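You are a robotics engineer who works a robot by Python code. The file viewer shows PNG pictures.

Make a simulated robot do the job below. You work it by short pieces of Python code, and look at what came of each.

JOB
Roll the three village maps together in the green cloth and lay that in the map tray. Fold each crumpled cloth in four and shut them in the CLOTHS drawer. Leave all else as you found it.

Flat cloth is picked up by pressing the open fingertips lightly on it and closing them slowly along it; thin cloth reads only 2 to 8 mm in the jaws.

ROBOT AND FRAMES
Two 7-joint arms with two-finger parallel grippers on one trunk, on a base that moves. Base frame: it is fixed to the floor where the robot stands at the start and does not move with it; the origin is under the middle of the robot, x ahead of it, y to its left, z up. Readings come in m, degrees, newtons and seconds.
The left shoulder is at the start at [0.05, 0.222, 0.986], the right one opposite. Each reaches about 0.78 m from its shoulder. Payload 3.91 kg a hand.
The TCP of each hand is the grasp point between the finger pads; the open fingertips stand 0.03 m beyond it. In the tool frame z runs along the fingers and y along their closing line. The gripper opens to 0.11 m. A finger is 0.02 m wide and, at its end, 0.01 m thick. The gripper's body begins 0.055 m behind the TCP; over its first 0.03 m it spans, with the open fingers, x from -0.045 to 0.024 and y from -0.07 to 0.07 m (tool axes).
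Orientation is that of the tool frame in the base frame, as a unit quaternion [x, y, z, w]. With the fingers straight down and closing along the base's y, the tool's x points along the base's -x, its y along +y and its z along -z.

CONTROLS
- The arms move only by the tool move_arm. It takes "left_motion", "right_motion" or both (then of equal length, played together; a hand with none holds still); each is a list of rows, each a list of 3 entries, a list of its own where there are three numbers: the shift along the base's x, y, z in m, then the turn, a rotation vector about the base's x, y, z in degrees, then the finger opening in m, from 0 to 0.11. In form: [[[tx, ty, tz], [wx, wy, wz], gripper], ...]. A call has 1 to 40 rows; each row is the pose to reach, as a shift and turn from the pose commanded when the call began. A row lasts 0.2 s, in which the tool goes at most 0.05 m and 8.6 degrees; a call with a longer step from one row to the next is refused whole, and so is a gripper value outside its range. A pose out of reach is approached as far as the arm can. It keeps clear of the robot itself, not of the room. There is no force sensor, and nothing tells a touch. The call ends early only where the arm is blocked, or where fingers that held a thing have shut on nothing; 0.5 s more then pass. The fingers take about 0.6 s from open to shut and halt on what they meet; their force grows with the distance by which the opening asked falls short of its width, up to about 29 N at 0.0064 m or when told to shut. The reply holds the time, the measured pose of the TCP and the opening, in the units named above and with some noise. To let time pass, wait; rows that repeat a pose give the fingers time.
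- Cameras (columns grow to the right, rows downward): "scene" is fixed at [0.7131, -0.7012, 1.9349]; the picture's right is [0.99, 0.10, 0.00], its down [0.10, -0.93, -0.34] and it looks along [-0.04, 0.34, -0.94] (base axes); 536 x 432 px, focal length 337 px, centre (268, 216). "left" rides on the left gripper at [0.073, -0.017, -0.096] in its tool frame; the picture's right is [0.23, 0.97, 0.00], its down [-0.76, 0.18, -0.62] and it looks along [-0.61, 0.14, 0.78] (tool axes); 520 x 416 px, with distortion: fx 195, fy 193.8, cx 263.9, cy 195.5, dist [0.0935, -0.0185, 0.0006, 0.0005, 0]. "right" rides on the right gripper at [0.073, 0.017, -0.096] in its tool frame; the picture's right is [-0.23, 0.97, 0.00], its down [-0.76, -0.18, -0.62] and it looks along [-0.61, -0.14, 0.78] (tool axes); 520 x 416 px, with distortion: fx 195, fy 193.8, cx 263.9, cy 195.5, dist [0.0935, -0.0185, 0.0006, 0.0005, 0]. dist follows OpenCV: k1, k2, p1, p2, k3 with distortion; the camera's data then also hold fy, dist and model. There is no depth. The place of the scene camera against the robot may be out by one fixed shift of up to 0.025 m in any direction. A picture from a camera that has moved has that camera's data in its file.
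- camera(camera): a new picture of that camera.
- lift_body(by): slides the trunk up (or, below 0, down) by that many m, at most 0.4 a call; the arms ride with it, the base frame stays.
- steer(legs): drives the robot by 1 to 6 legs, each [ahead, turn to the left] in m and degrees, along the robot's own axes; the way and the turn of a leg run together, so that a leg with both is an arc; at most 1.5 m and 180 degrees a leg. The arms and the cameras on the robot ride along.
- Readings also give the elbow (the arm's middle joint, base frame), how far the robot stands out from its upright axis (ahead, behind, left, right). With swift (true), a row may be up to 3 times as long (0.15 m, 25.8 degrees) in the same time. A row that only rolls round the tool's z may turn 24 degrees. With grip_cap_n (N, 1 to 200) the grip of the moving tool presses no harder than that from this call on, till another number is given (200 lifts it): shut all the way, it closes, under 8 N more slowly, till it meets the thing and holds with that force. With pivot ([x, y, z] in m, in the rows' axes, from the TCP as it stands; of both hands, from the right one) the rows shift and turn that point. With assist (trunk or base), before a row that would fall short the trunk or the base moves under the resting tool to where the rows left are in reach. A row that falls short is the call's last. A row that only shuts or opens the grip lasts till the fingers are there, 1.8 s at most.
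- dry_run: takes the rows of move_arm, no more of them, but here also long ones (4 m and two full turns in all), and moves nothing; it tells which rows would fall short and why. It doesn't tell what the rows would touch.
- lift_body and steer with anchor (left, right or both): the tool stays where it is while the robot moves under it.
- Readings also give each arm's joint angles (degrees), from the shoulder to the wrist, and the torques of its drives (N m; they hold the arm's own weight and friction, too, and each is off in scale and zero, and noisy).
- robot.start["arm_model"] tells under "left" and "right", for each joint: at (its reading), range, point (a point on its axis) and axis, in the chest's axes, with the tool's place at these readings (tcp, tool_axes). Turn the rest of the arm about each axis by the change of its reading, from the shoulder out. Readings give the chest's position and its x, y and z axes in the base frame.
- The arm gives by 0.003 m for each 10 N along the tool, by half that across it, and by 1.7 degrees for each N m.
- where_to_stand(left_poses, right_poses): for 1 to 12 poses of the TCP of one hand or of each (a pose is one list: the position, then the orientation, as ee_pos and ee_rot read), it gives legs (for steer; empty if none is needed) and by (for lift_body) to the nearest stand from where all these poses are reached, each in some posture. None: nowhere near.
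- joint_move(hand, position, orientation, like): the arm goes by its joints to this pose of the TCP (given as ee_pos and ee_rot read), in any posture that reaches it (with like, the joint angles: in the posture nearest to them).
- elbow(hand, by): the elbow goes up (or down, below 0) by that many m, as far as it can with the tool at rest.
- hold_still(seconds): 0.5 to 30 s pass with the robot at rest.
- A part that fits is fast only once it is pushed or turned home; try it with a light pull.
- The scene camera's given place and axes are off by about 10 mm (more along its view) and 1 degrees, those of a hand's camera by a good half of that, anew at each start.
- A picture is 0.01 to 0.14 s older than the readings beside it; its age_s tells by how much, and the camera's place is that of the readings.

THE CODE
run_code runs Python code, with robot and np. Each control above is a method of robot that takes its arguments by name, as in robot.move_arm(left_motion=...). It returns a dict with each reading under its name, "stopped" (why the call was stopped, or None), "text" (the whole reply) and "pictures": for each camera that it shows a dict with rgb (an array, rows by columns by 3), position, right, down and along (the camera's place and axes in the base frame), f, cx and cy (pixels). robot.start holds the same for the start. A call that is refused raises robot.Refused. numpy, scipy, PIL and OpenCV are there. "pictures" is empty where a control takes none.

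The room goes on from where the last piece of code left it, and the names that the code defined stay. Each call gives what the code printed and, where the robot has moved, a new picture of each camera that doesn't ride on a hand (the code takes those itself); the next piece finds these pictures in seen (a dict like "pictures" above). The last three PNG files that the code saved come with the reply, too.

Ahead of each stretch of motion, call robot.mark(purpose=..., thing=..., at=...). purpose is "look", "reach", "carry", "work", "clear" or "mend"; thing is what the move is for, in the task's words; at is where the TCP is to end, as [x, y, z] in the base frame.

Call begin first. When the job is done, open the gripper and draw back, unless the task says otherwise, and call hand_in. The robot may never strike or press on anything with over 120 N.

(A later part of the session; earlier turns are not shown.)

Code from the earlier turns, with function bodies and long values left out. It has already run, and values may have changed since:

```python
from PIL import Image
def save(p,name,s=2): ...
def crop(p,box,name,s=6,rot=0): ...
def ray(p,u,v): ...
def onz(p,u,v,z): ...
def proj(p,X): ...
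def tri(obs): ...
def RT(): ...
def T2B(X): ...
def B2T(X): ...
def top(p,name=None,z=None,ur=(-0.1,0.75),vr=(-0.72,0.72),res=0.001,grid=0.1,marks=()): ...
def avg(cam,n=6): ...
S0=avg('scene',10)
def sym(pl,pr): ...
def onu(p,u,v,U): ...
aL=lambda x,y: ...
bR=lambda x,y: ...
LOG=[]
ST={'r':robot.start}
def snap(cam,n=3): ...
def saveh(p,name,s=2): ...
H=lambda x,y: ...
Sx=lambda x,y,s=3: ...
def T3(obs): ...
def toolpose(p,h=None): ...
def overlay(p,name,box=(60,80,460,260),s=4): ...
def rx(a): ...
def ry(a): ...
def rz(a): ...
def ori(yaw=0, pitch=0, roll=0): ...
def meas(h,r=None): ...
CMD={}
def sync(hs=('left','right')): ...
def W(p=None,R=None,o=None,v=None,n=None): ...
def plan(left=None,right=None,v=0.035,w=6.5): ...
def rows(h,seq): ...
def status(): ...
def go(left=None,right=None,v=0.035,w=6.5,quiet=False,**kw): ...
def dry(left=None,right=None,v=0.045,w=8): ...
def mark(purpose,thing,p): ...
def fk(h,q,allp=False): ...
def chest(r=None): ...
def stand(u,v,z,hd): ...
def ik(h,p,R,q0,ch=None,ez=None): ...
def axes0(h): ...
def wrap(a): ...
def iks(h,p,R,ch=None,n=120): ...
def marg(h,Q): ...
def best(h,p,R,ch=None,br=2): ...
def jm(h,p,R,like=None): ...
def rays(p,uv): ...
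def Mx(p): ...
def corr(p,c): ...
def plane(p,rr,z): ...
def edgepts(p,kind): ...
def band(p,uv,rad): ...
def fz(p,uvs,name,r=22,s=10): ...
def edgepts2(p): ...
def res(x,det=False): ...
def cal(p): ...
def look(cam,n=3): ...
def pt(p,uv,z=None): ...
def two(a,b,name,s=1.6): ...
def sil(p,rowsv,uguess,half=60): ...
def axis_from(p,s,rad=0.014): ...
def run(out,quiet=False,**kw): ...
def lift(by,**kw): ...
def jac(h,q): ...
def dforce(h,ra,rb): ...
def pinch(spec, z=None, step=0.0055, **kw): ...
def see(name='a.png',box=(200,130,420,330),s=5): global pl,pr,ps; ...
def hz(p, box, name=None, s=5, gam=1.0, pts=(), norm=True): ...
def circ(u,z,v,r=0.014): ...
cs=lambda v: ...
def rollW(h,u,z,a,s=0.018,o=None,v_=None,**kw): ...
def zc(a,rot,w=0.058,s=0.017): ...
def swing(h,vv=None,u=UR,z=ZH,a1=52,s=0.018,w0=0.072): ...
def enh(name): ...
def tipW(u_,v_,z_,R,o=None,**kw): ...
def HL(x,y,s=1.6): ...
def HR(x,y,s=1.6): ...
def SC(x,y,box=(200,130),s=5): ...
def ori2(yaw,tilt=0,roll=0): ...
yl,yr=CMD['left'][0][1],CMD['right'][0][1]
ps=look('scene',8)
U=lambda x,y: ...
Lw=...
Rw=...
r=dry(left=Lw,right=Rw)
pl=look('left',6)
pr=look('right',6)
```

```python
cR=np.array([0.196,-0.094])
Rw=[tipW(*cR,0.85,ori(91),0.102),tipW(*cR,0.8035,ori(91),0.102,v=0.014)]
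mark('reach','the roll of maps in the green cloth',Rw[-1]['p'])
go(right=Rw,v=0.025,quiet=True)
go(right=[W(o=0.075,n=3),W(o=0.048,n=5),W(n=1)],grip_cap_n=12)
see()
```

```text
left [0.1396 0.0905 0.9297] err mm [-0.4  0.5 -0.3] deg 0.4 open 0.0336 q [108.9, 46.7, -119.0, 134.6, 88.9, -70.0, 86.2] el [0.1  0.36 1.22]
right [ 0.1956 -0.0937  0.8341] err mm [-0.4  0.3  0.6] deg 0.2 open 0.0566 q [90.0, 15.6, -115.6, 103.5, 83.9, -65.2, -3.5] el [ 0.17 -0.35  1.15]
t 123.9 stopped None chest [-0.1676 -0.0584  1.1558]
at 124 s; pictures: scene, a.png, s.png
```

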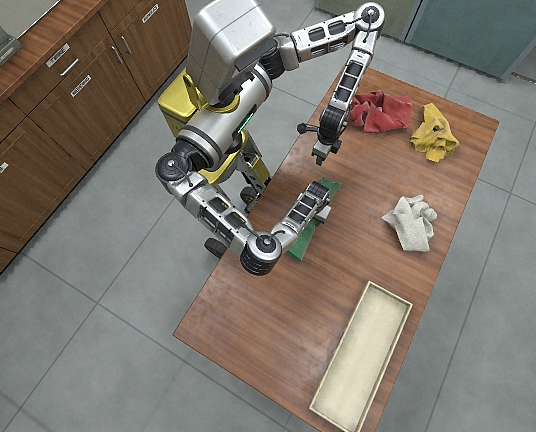

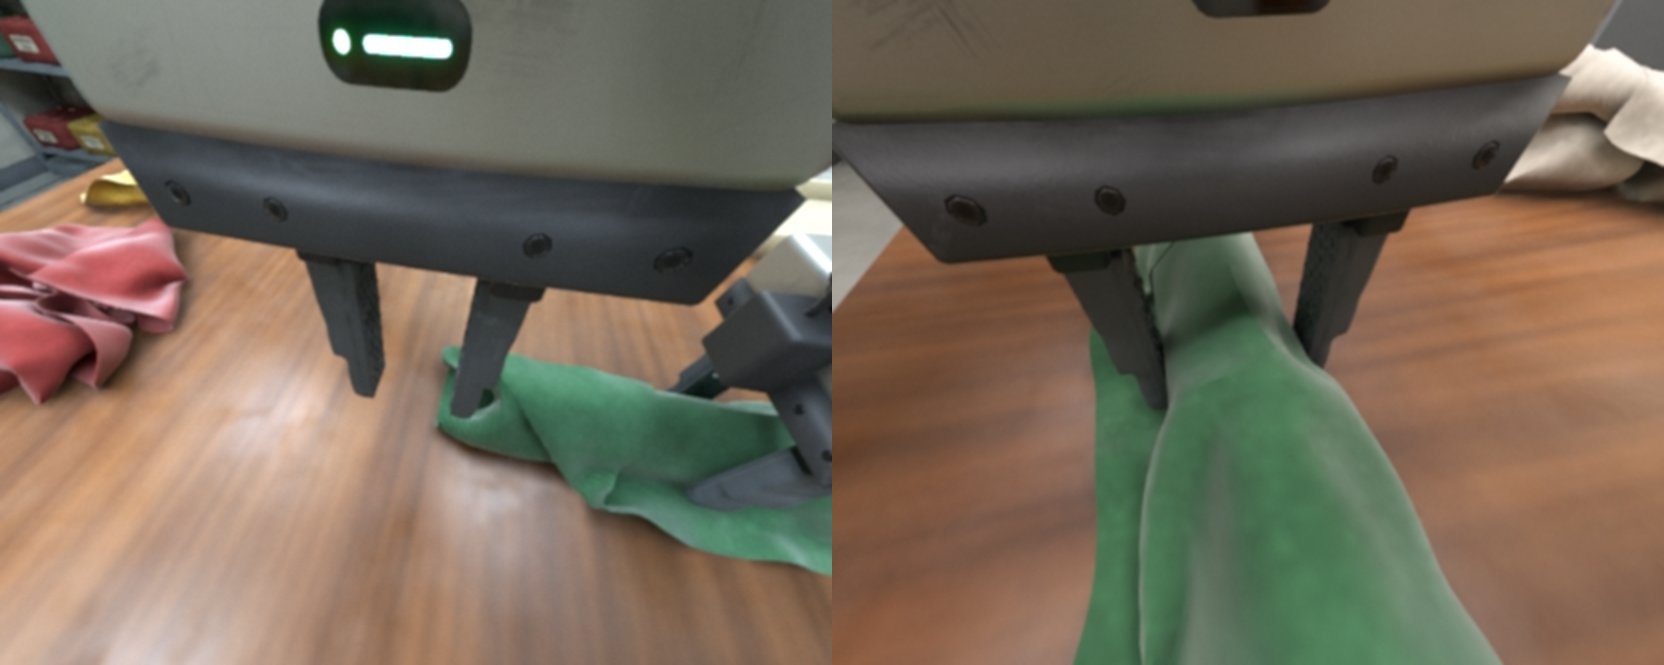

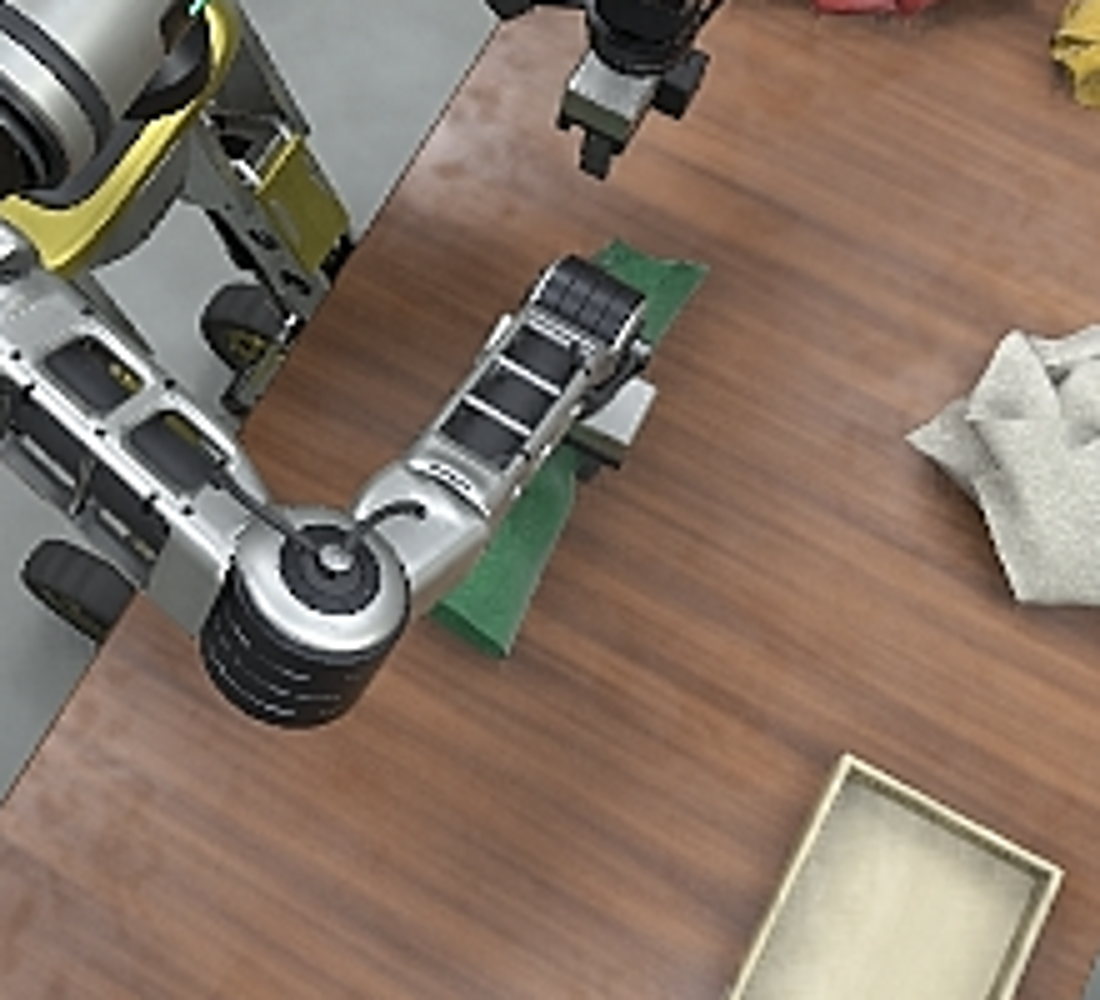

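```python
c0=cal(S0); top(c0,'a.png',z=0.826,ur=(0.42,0.68),vr=(-0.66,-0.14),res=0.0004,grid=0.02)
for z in (0.98,1.0,1.03,1.06):
    for a in (22,26,30):
        w_=tipW(0.54,-0.388,0.818,ori(90,a)); w2=tipW(0.55,-0.388,0.86,ori(90,a+4))
        print(z,a,[(lambda b:b and (b[0],b[1].astype(int).tolist()))(best('right',q['p'],q['R'],stand(-0.1675,-0.0584,z,-1.7))) for q in (w_,w2)])
# tray rim height: near-left top corner in two hand pictures and the scene
for i in range(len(LOG)-40,len(LOG)): 
    if LOG[i]['cam']=='right' and abs(LOG[i]['r']['time_s']-104.8)<0.2: q=cal(LOG[i])
print(T3([(q,*HR(1170,243)),(c0,*Sx(1107,843))]),T3([(q,*HR(1630,203)),(c0,*Sx(927,1224))]))
```

```text
0.98 22 [None, None]
0.98 26 [(45, [94, 22, -92, 27, 90, -67, -87]), (45, [97, 22, -89, 27, 88, -67, -86])]
0.98 30 [(51, [93, 28, -91, 39, 86, -63, -80]), (52, [97, 29, -91, 39, 87, -62, -80])]
1.0 22 [None, None]
1.0 26 [(46, [92, 23, -91, 28, 89, -65, -86]), (47, [95, 24, -88, 30, 87, -66, -85])]
1.0 30 [(52, [91, 29, -91, 40, 85, -61, -79]), (52, [95, 29, -91, 41, 85, -60, -79])]
1.03 22 [None, None]
1.03 26 [(46, [89, 23, -91, 28, 89, -62, -86]), (47, [92, 24, -91, 32, 88, -62, -84])]
1.03 30 [(52, [88, 29, -90, 40, 84, -58, -79]), (53, [91, 30, -91, 42, 84, -58, -78])]
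1.06 22 [None, None]
1.06 26 [(45, [86, 22, -91, 26, 89, -59, -87]), (48, [89, 25, -91, 32, 87, -59, -84])]
1.06 30 [(51, [85, 28, -90, 38, 84, -55, -80]), (53, [88, 30, -90, 42, 83, -55, -77])]
(array([ 0.4608, -0.2002,  0.8569]), [0.0032, 0.0032]) (array([ 0.4635, -0.611 ,  0.8289]), [0.0001, 0.0001])
at 124 s; pictures: a.png
```

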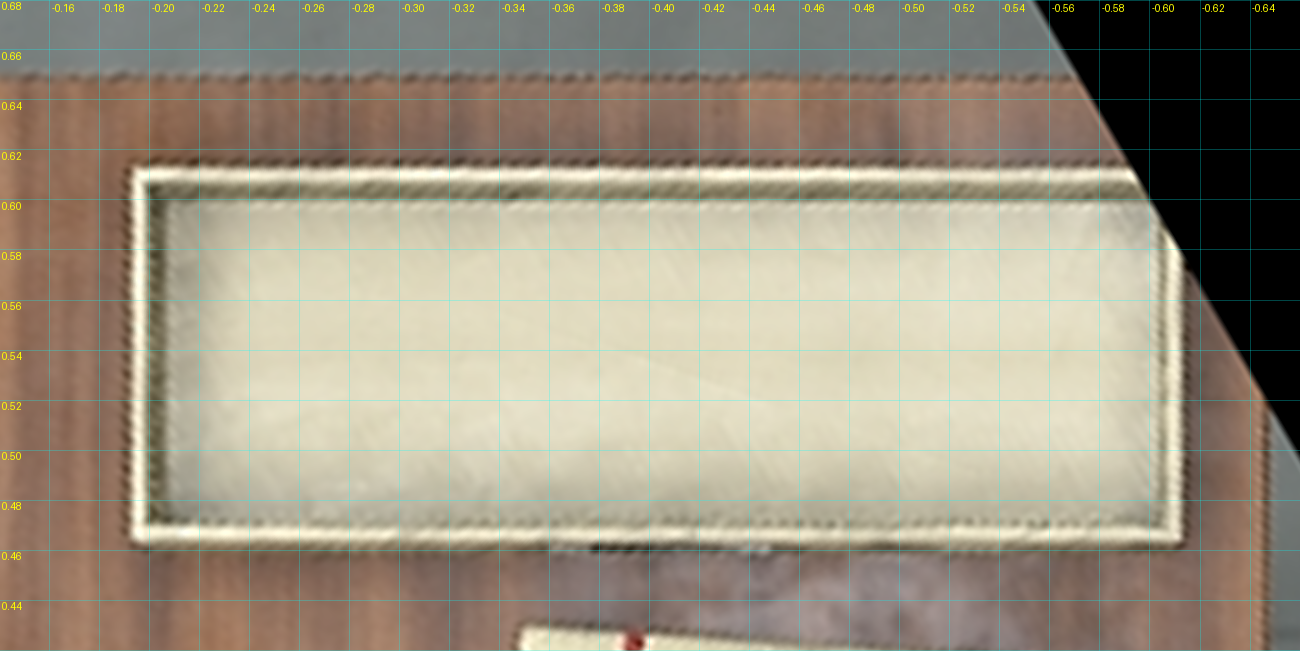

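```python
mark('carry','the roll of maps to the map tray',[0.53,-0.392,0.852])
r=robot.lift_body(by=-0.09,anchor='both'); ST['r']=r; print(r['stopped']); status()
sync()
p0=look('right')
go(right=[W(CMD['right'][0]+[0.004,-0.003,0.018])],v=0.009)
see()
```

```text
None
left [0.1394 0.0903 0.931 ] err mm [-0.6  0.3  1. ] deg 0.5 open 0.0336 q [121.5, 49.0, -110.7, 133.9, 107.5, -78.8, 80.9] el [0.08 0.37 1.17]
right [ 0.1953 -0.0938  0.8341] err mm [-0.7  0.2  0.6] deg 0.2 open 0.0564 q [100.1, 18.5, -108.8, 108.8, 94.6, -72.3, -4.8] el [ 0.16 -0.37  1.11]
t 126.2 stopped None chest [-0.1675 -0.0584  1.0662]
left [0.1396 0.0903 0.9302] err mm [ 0.2 -0.  -0.8] deg 0.2 open 0.0336 q [121.3, 48.9, -110.8, 133.9, 107.3, -78.6, 81.0] el [0.08 0.37 1.17]
right [ 0.2001 -0.0969  0.8519] err mm [ 0.8 -0.1 -0.2] deg 0.2 open 0.0557 q [101.5, 19.6, -107.1, 108.5, 96.8, -74.1, -6.4] el [ 0.16 -0.37  1.12]
t 127.7 stopped None chest [-0.1675 -0.0584  1.0668]
at 128 s; pictures: scene, a.png, s.png
```

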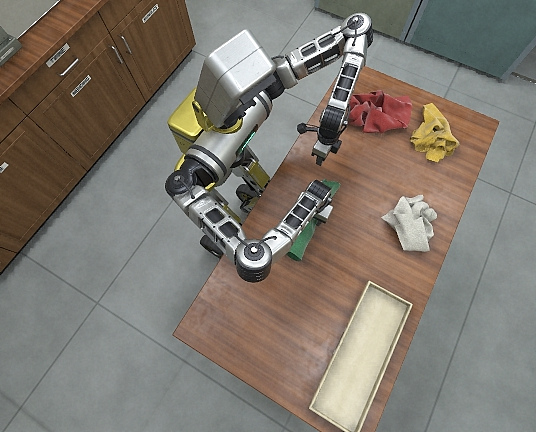

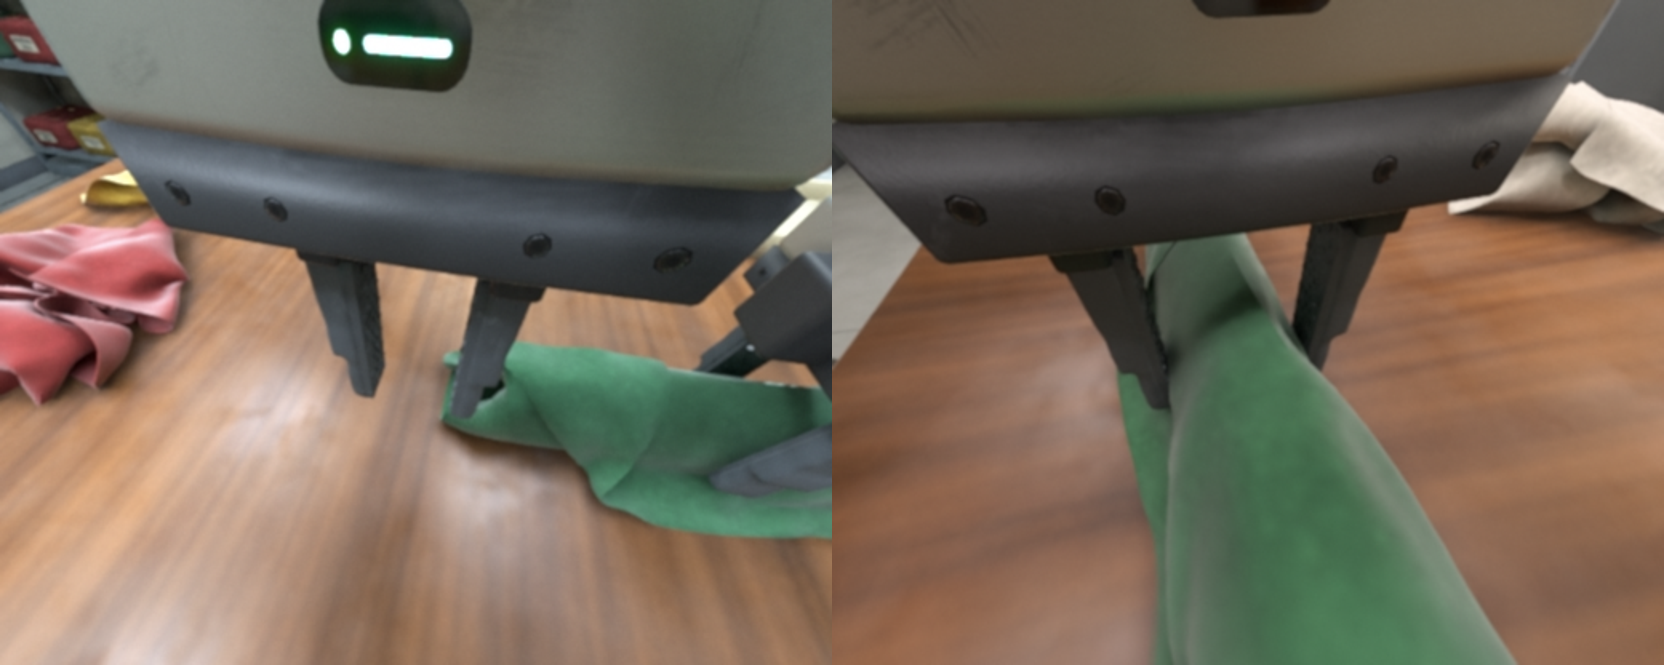

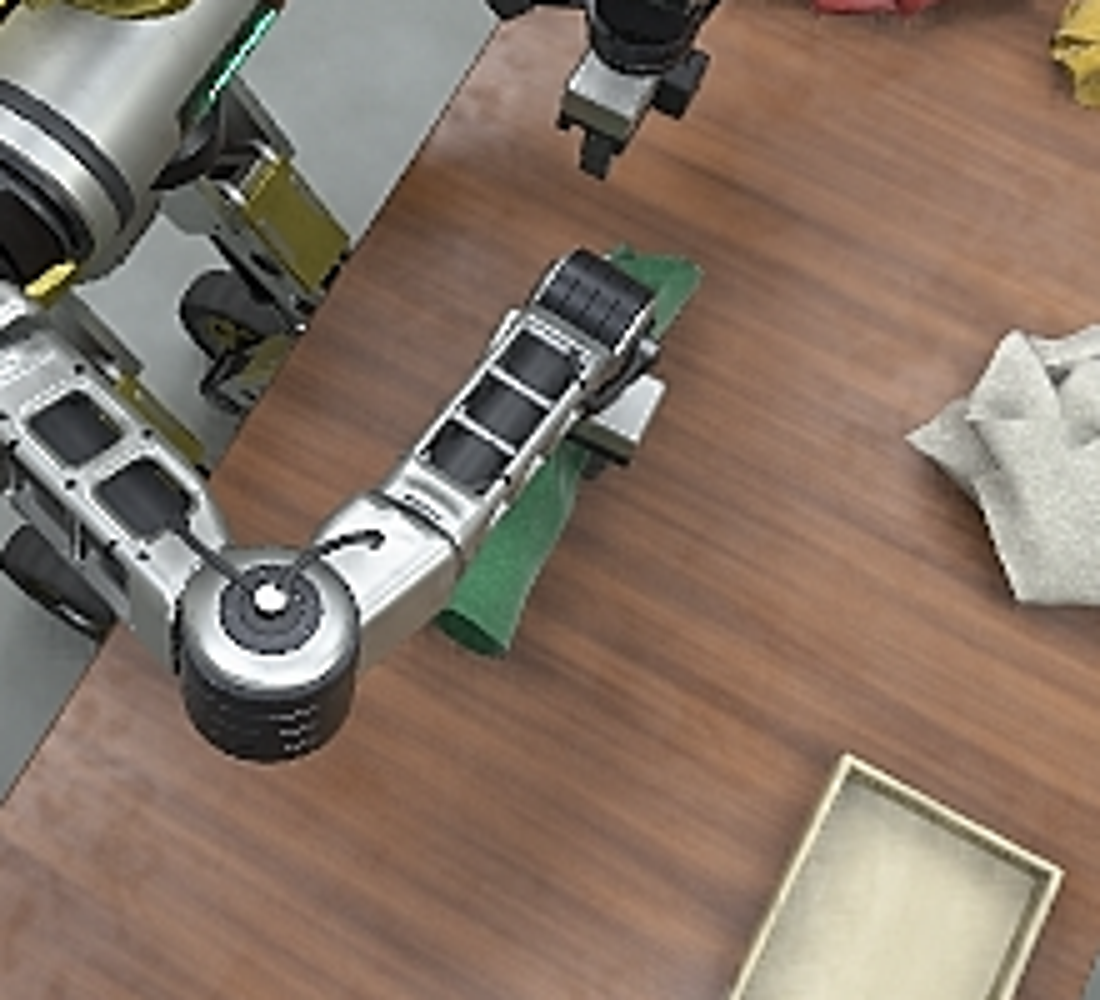

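```python
Rw=[tipW(0.25,-0.15,0.86,ori(91,3)),tipW(0.40,-0.32,0.895,ori(90.5,16)),tipW(0.53,-0.388,0.895,ori(90,27)),tipW(0.567,-0.392,0.875,ori(90,30),v=0.025),tipW(0.558,-0.392,0.846,ori(90,28),v=0.014),tipW(0.546,-0.392,0.826,ori(90,26),v=0.01)]
r=dry(right=Rw)
if 'every row' in r['text']:
    go(right=Rw,v=0.038); see(box=(280,260,460,432))
```

```text
18 rows; right hand would fall short: row 13, 14, 15, 16 (row 13: the arm is stretched; short by 0.007 m and 0.0 degrees; another posture of the arm reaches the last pose; with assist the robot looks for a place from which the rows are in reach)
at 132 s; pictures: scene
```

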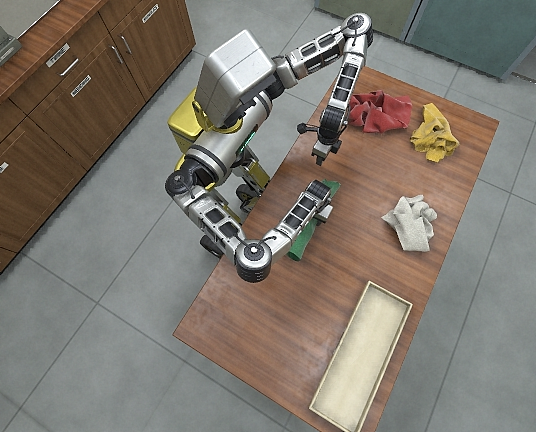

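```python
for da in (3,5,7,9):
    Rw=[tipW(0.25,-0.15,0.86,ori(91,3)),tipW(0.40,-0.32,0.895,ori(90.5,17)),tipW(0.53,-0.386,0.895,ori(90,27+da)),tipW(0.564,-0.388,0.875,ori(90,30+da),v=0.025),tipW(0.556,-0.388,0.846,ori(90,28+da),v=0.014),tipW(0.546,-0.388,0.827,ori(90,25+da),v=0.01)]
    r=dry(right=Rw)
    if 'every row' in r['text']:
        print(da); go(right=Rw,v=0.038); see(box=(280,260,460,432)); break
```

```text
17 rows; every row is in reach
3
left [0.14   0.0903 0.93  ] err mm [ 0.5  0.  -1. ] deg 0.2 open 0.0336 q [121.4, 48.9, -110.7, 133.8, 107.5, -78.8, 80.9] el [0.08 0.37 1.17]
right [ 0.5325 -0.3881  0.8536] err mm [ 0.6 -0.1  0.1] deg 0.2 open 0.0552 q [87.4, 22.1, -97.9, 26.9, 95.2, -55.9, -86.3] el [ 0.16 -0.38  1.05]
t 140.2 stopped None chest [-0.1675 -0.0585  1.0654]
at 140 s; pictures: scene, a.png, s.png
```

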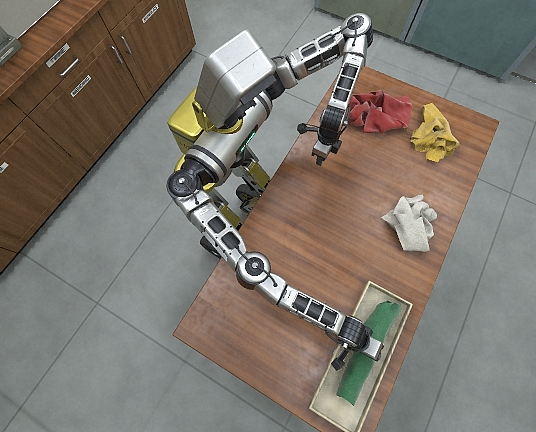

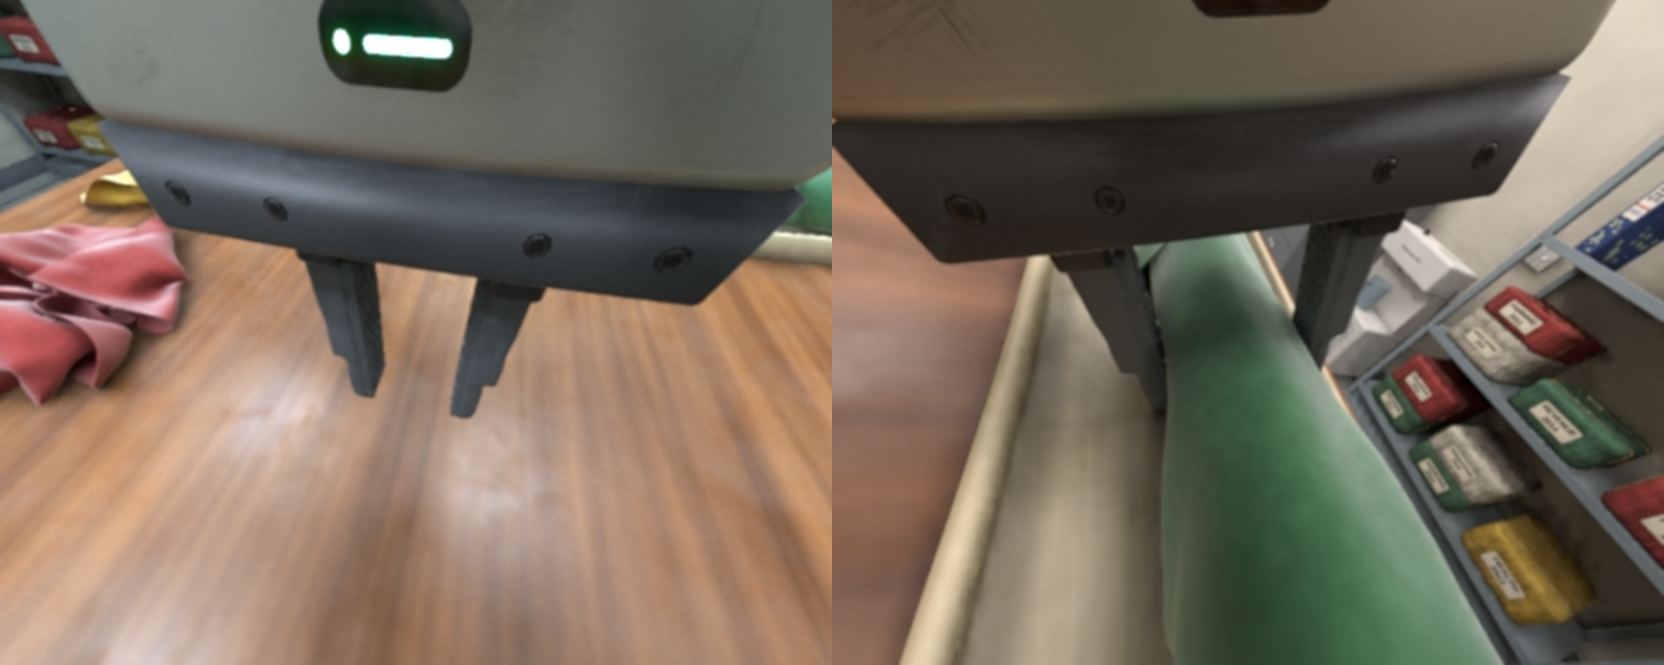

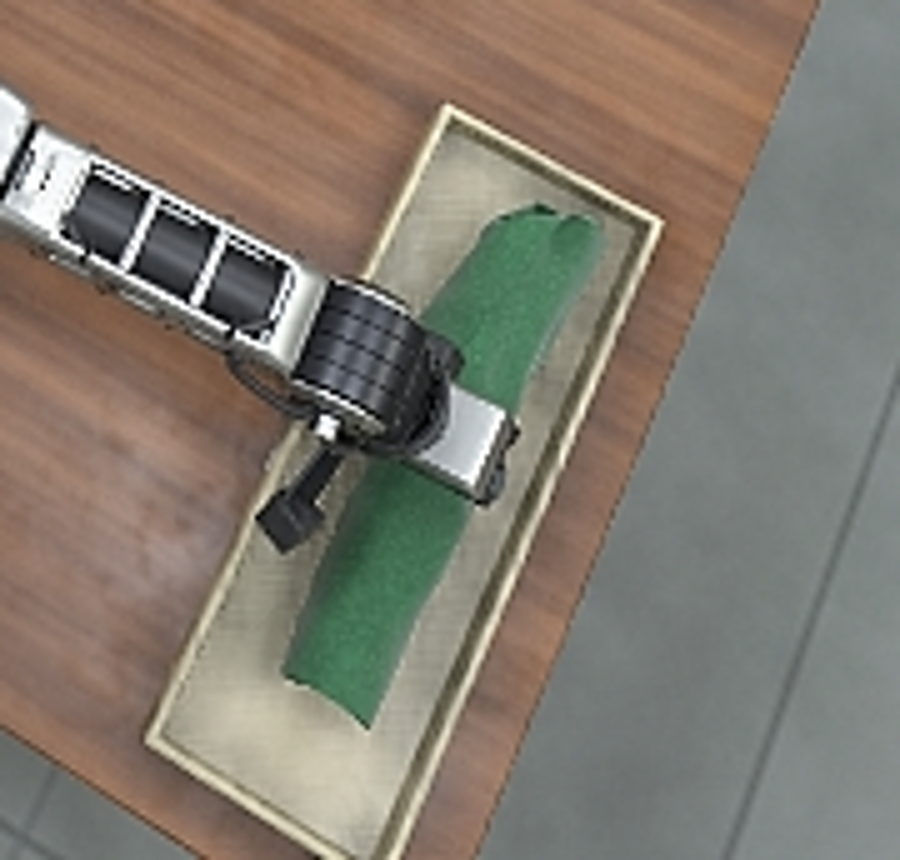

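```python
go(right=[tipW(0.538,-0.388,0.8225,ori(90,26),n=3)])
Rw=[tipW(0.539,-0.388,0.8235,ori(90,26),0.061,n=3),tipW(0.541,-0.388,0.826,ori(90,26),0.072,n=3),tipW(0.532,-0.388,0.85,ori(90,26),0.082,n=2),tipW(0.505,-0.385,0.90,ori(90,22),0.082)]
mark('clear','the roll of maps in the tray',Rw[-1]['p'])
r=dry(right=Rw)
if 'every row' in r['text']:
    go(right=Rw,v=0.025); see(box=(280,260,460,432))
```

```text
left [0.1399 0.0905 0.9299] err mm [ 0.5  0.2 -1.1] deg 0.2 open 0.0336 q [121.4, 48.9, -110.7, 133.8, 107.5, -78.8, 80.9] el [0.08 0.37 1.17]
right [ 0.5255 -0.3878  0.8501] err mm [0.7 0.2 0.6] deg 0.5 open 0.0552 q [87.5, 23.4, -98.3, 29.7, 94.6, -57.0, -84.6] el [ 0.15 -0.39  1.05]
t 141.2 stopped None chest [-0.1675 -0.0583  1.0654]
10 rows; every row is in reach
left [0.1399 0.0903 0.93  ] err mm [ 0.4 -0.  -1. ] deg 0.2 open 0.0336 q [121.4, 49.0, -110.6, 133.8, 107.5, -78.8, 80.9] el [0.08 0.37 1.17]
right [ 0.4941 -0.3857  0.9273] err mm [ 0.3 -0.7 -0.5] deg 0.4 open 0.0809 q [98.2, 30.8, -101.3, 44.9, 95.2, -68.1, -77.0] el [ 0.14 -0.43  1.1 ]
t 144.1 stopped None chest [-0.1676 -0.0585  1.0654]
at 144 s; pictures: scene, a.png, s.png
```

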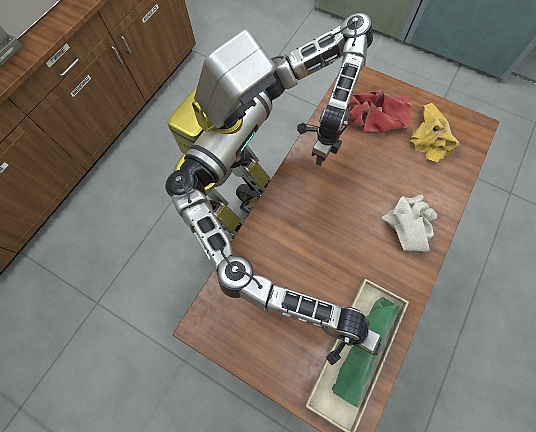

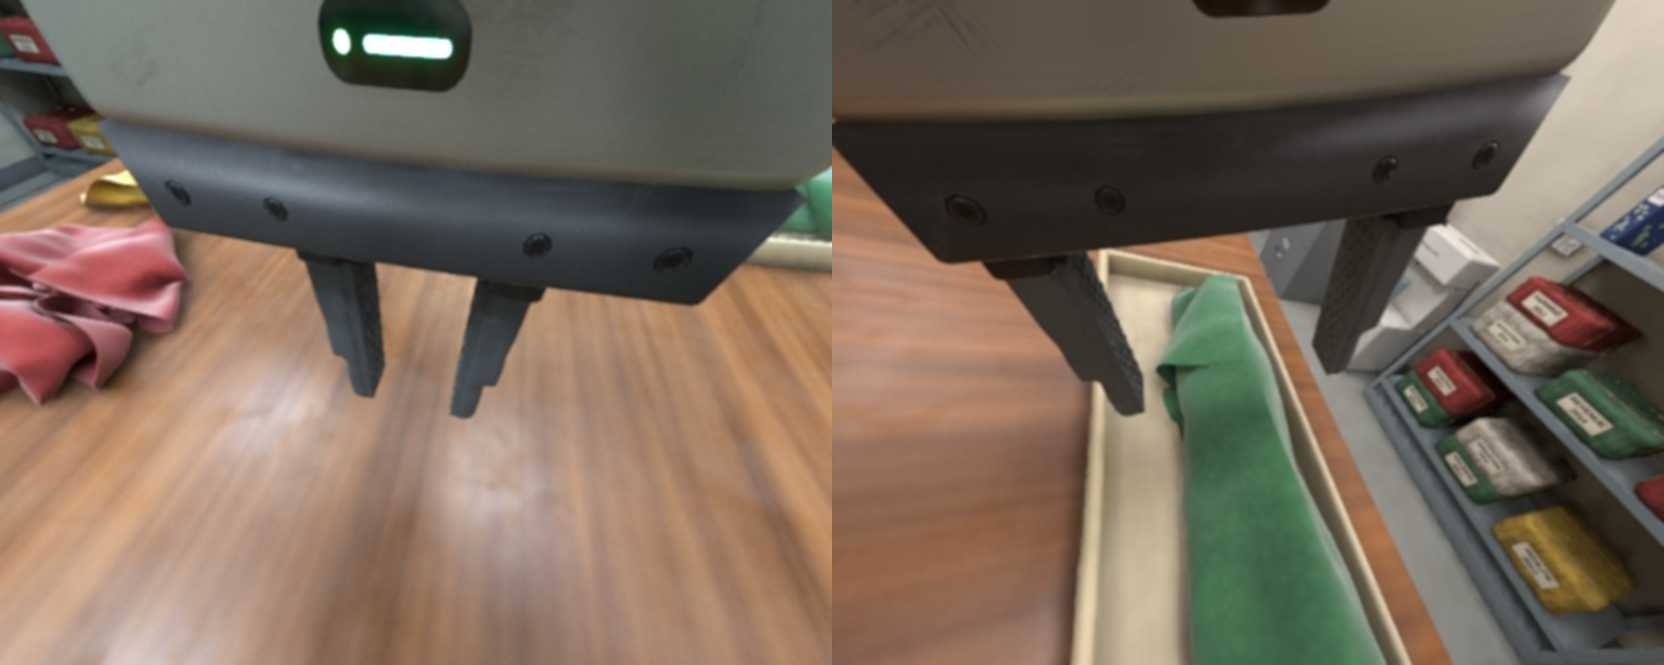

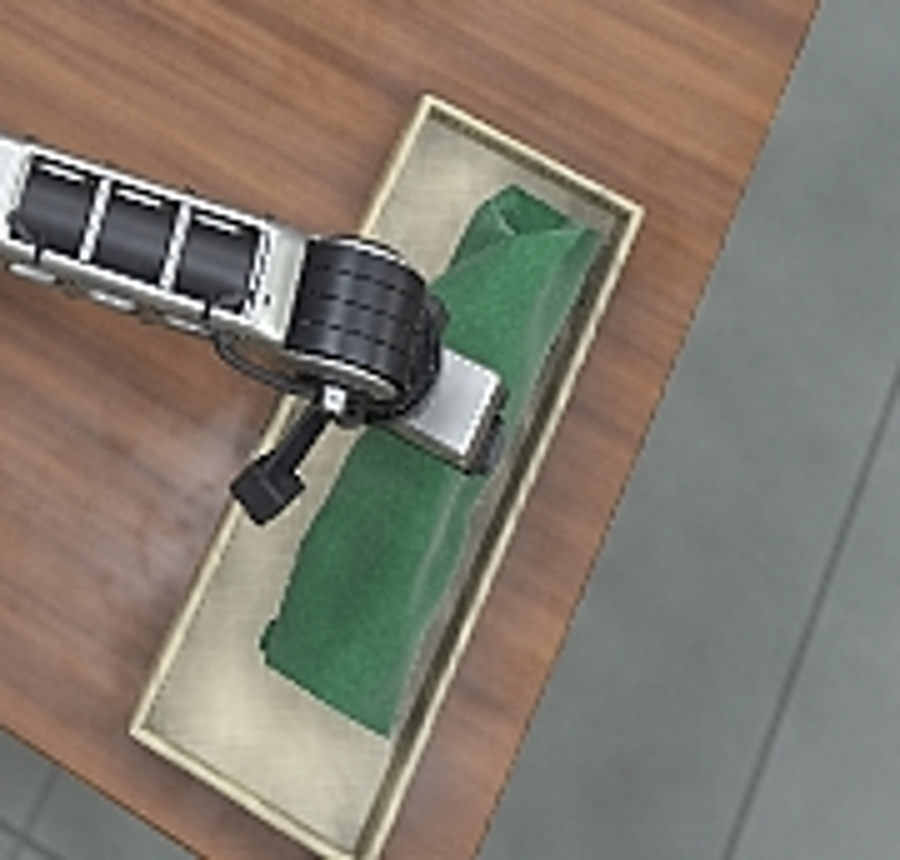

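```python
pr=look('right',6); ps=look('scene',8)
hz(pr,(170,150,370,416),'a.png',s=4,gam=0.8); enh('a.png')
top(ps,'b.png',z=0.825,ur=(0.42,0.66),vr=(-0.64,-0.16),res=0.0004,grid=0.02); enh('b.png')
```

```text
at 144 s; pictures: a.png, b.png
```

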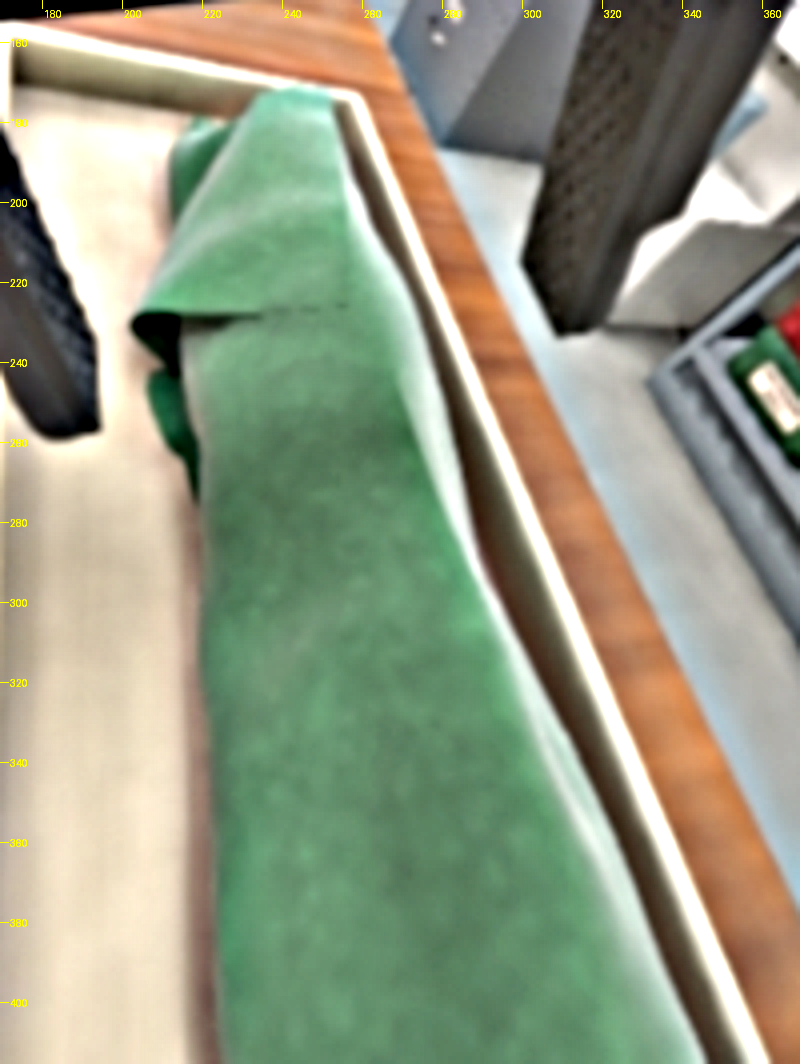

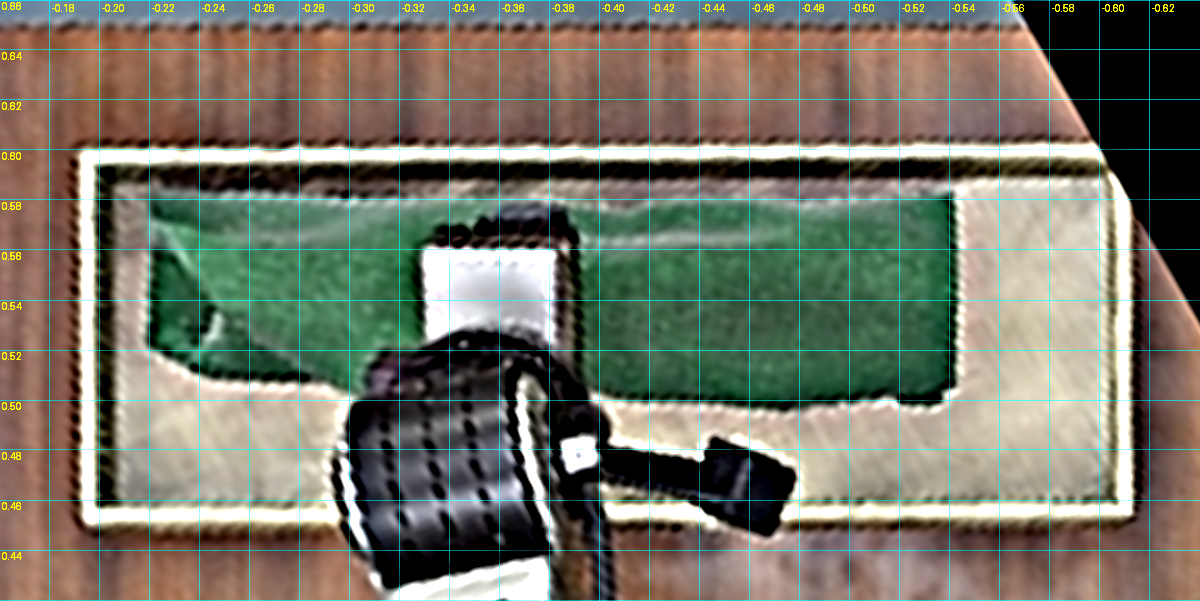

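```python
ps=look('scene',16)
top(ps,'a.png',z=0.815,ur=(0.07,0.6),vr=(0.3,0.65),res=0.0004,grid=0.05)
top(ps,'b.png',z=0.815,ur=(0.38,0.64),vr=(-0.07,0.23),res=0.0003,grid=0.05)
hz(cal(LOG[3]),(0,140,260,416),'c.png',s=4);
```

```text
at 144 s; pictures: a.png, b.png, c.png
```

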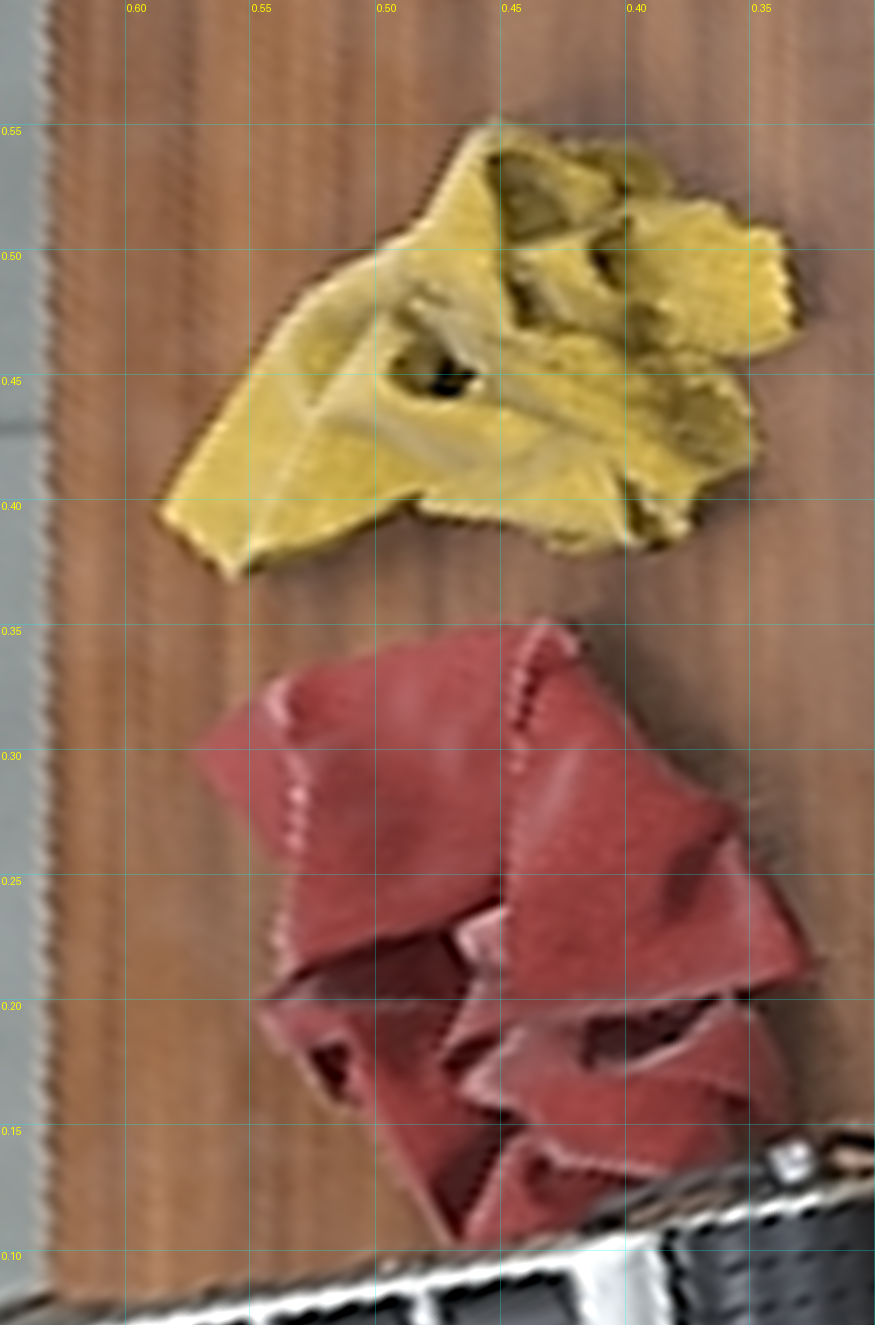

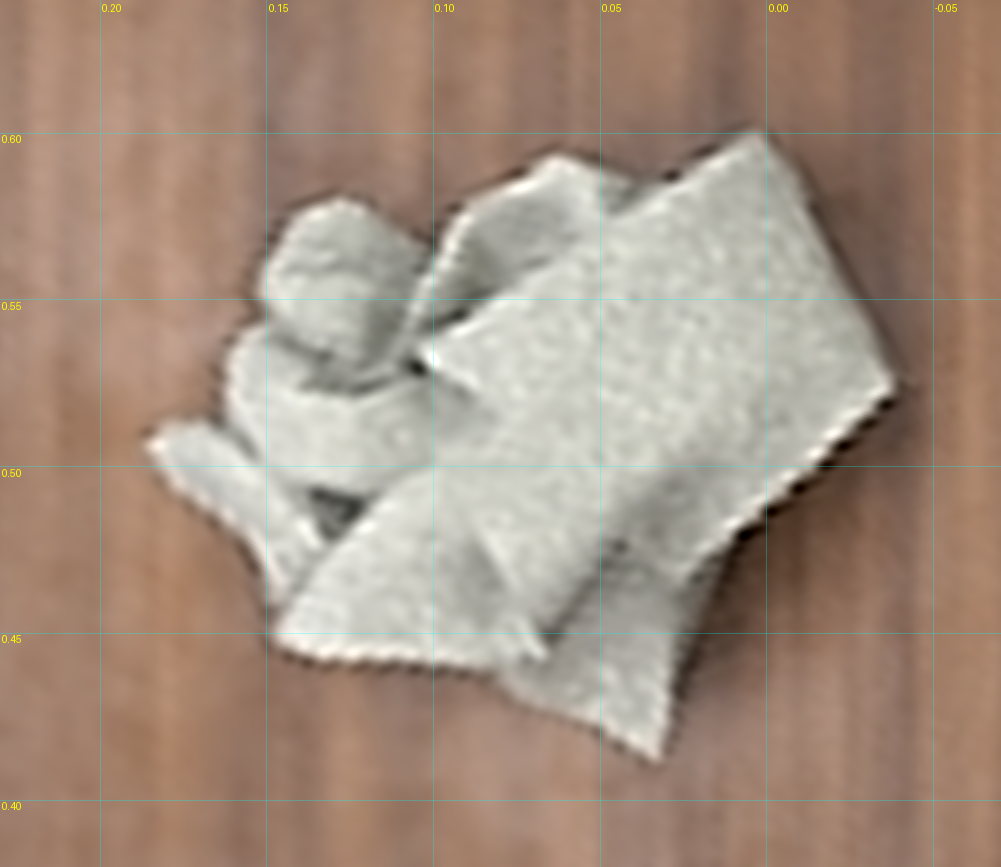

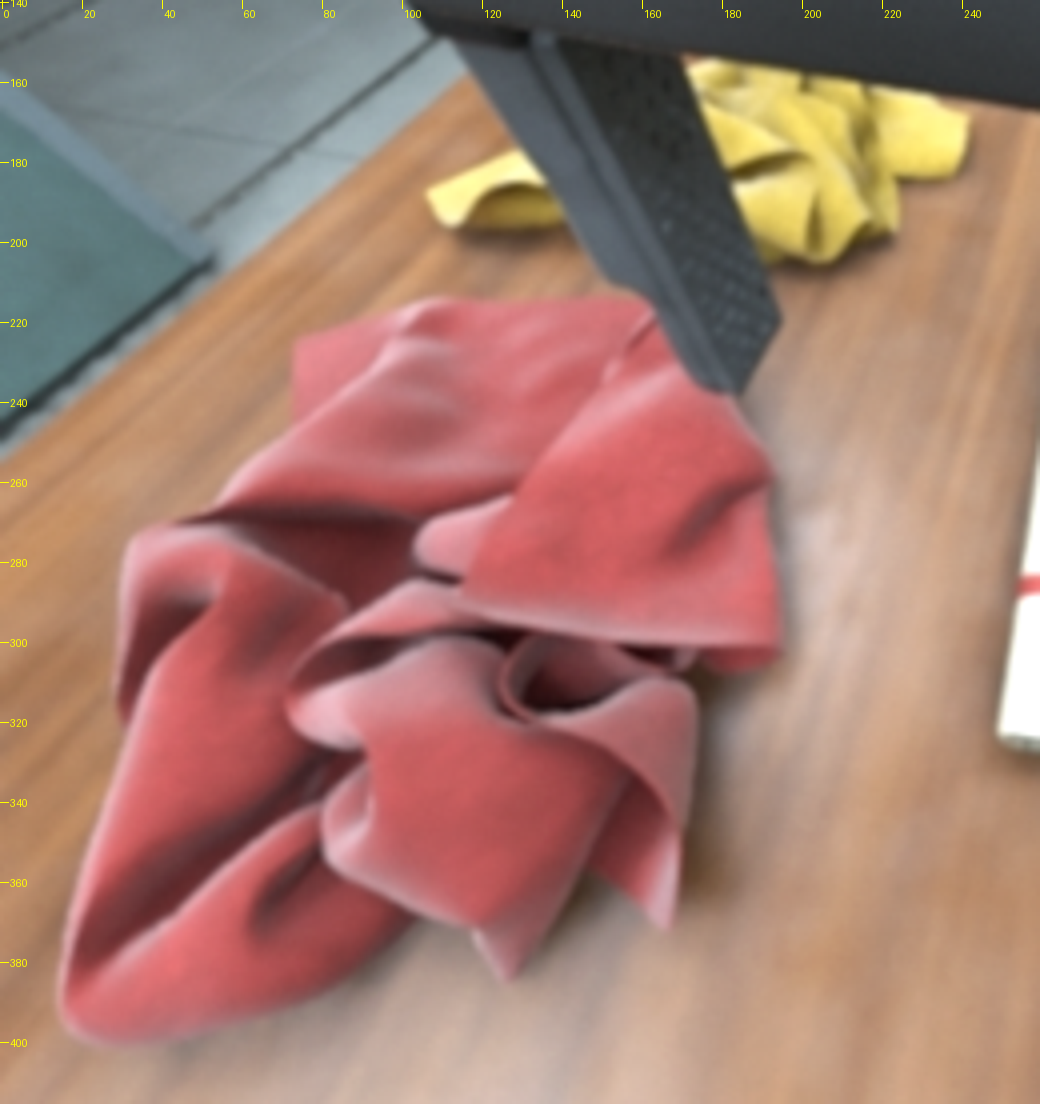

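```python
import time
ps=look('scene',8); pl=look('left',4); pr=look('right',4)
Image.fromarray(ps['rgb']).resize((1072,864),Image.BICUBIC).save('sc.png')
top(ps,'t.png',ur=(-0.1,0.7),vr=(-0.7,0.7),res=0.001)
two(pl,pr,'a.png')
status()
```

```text
left [0.1399 0.0903 0.93  ] err mm [ 0.4 -0.  -1. ] deg 0.2 open 0.0336 q [121.4, 49.0, -110.6, 133.8, 107.5, -78.8, 80.9] el [0.08 0.37 1.17]
right [ 0.4941 -0.3857  0.9273] err mm [ 0.3 -0.7 -0.5] deg 0.4 open 0.0809 q [98.2, 30.8, -101.3, 44.9, 95.2, -68.1, -77.0] el [ 0.14 -0.43  1.1 ]
t 144.1 stopped None chest [-0.1676 -0.0585  1.0654]
at 144 s; pictures: sc.png, t.png, a.png
```

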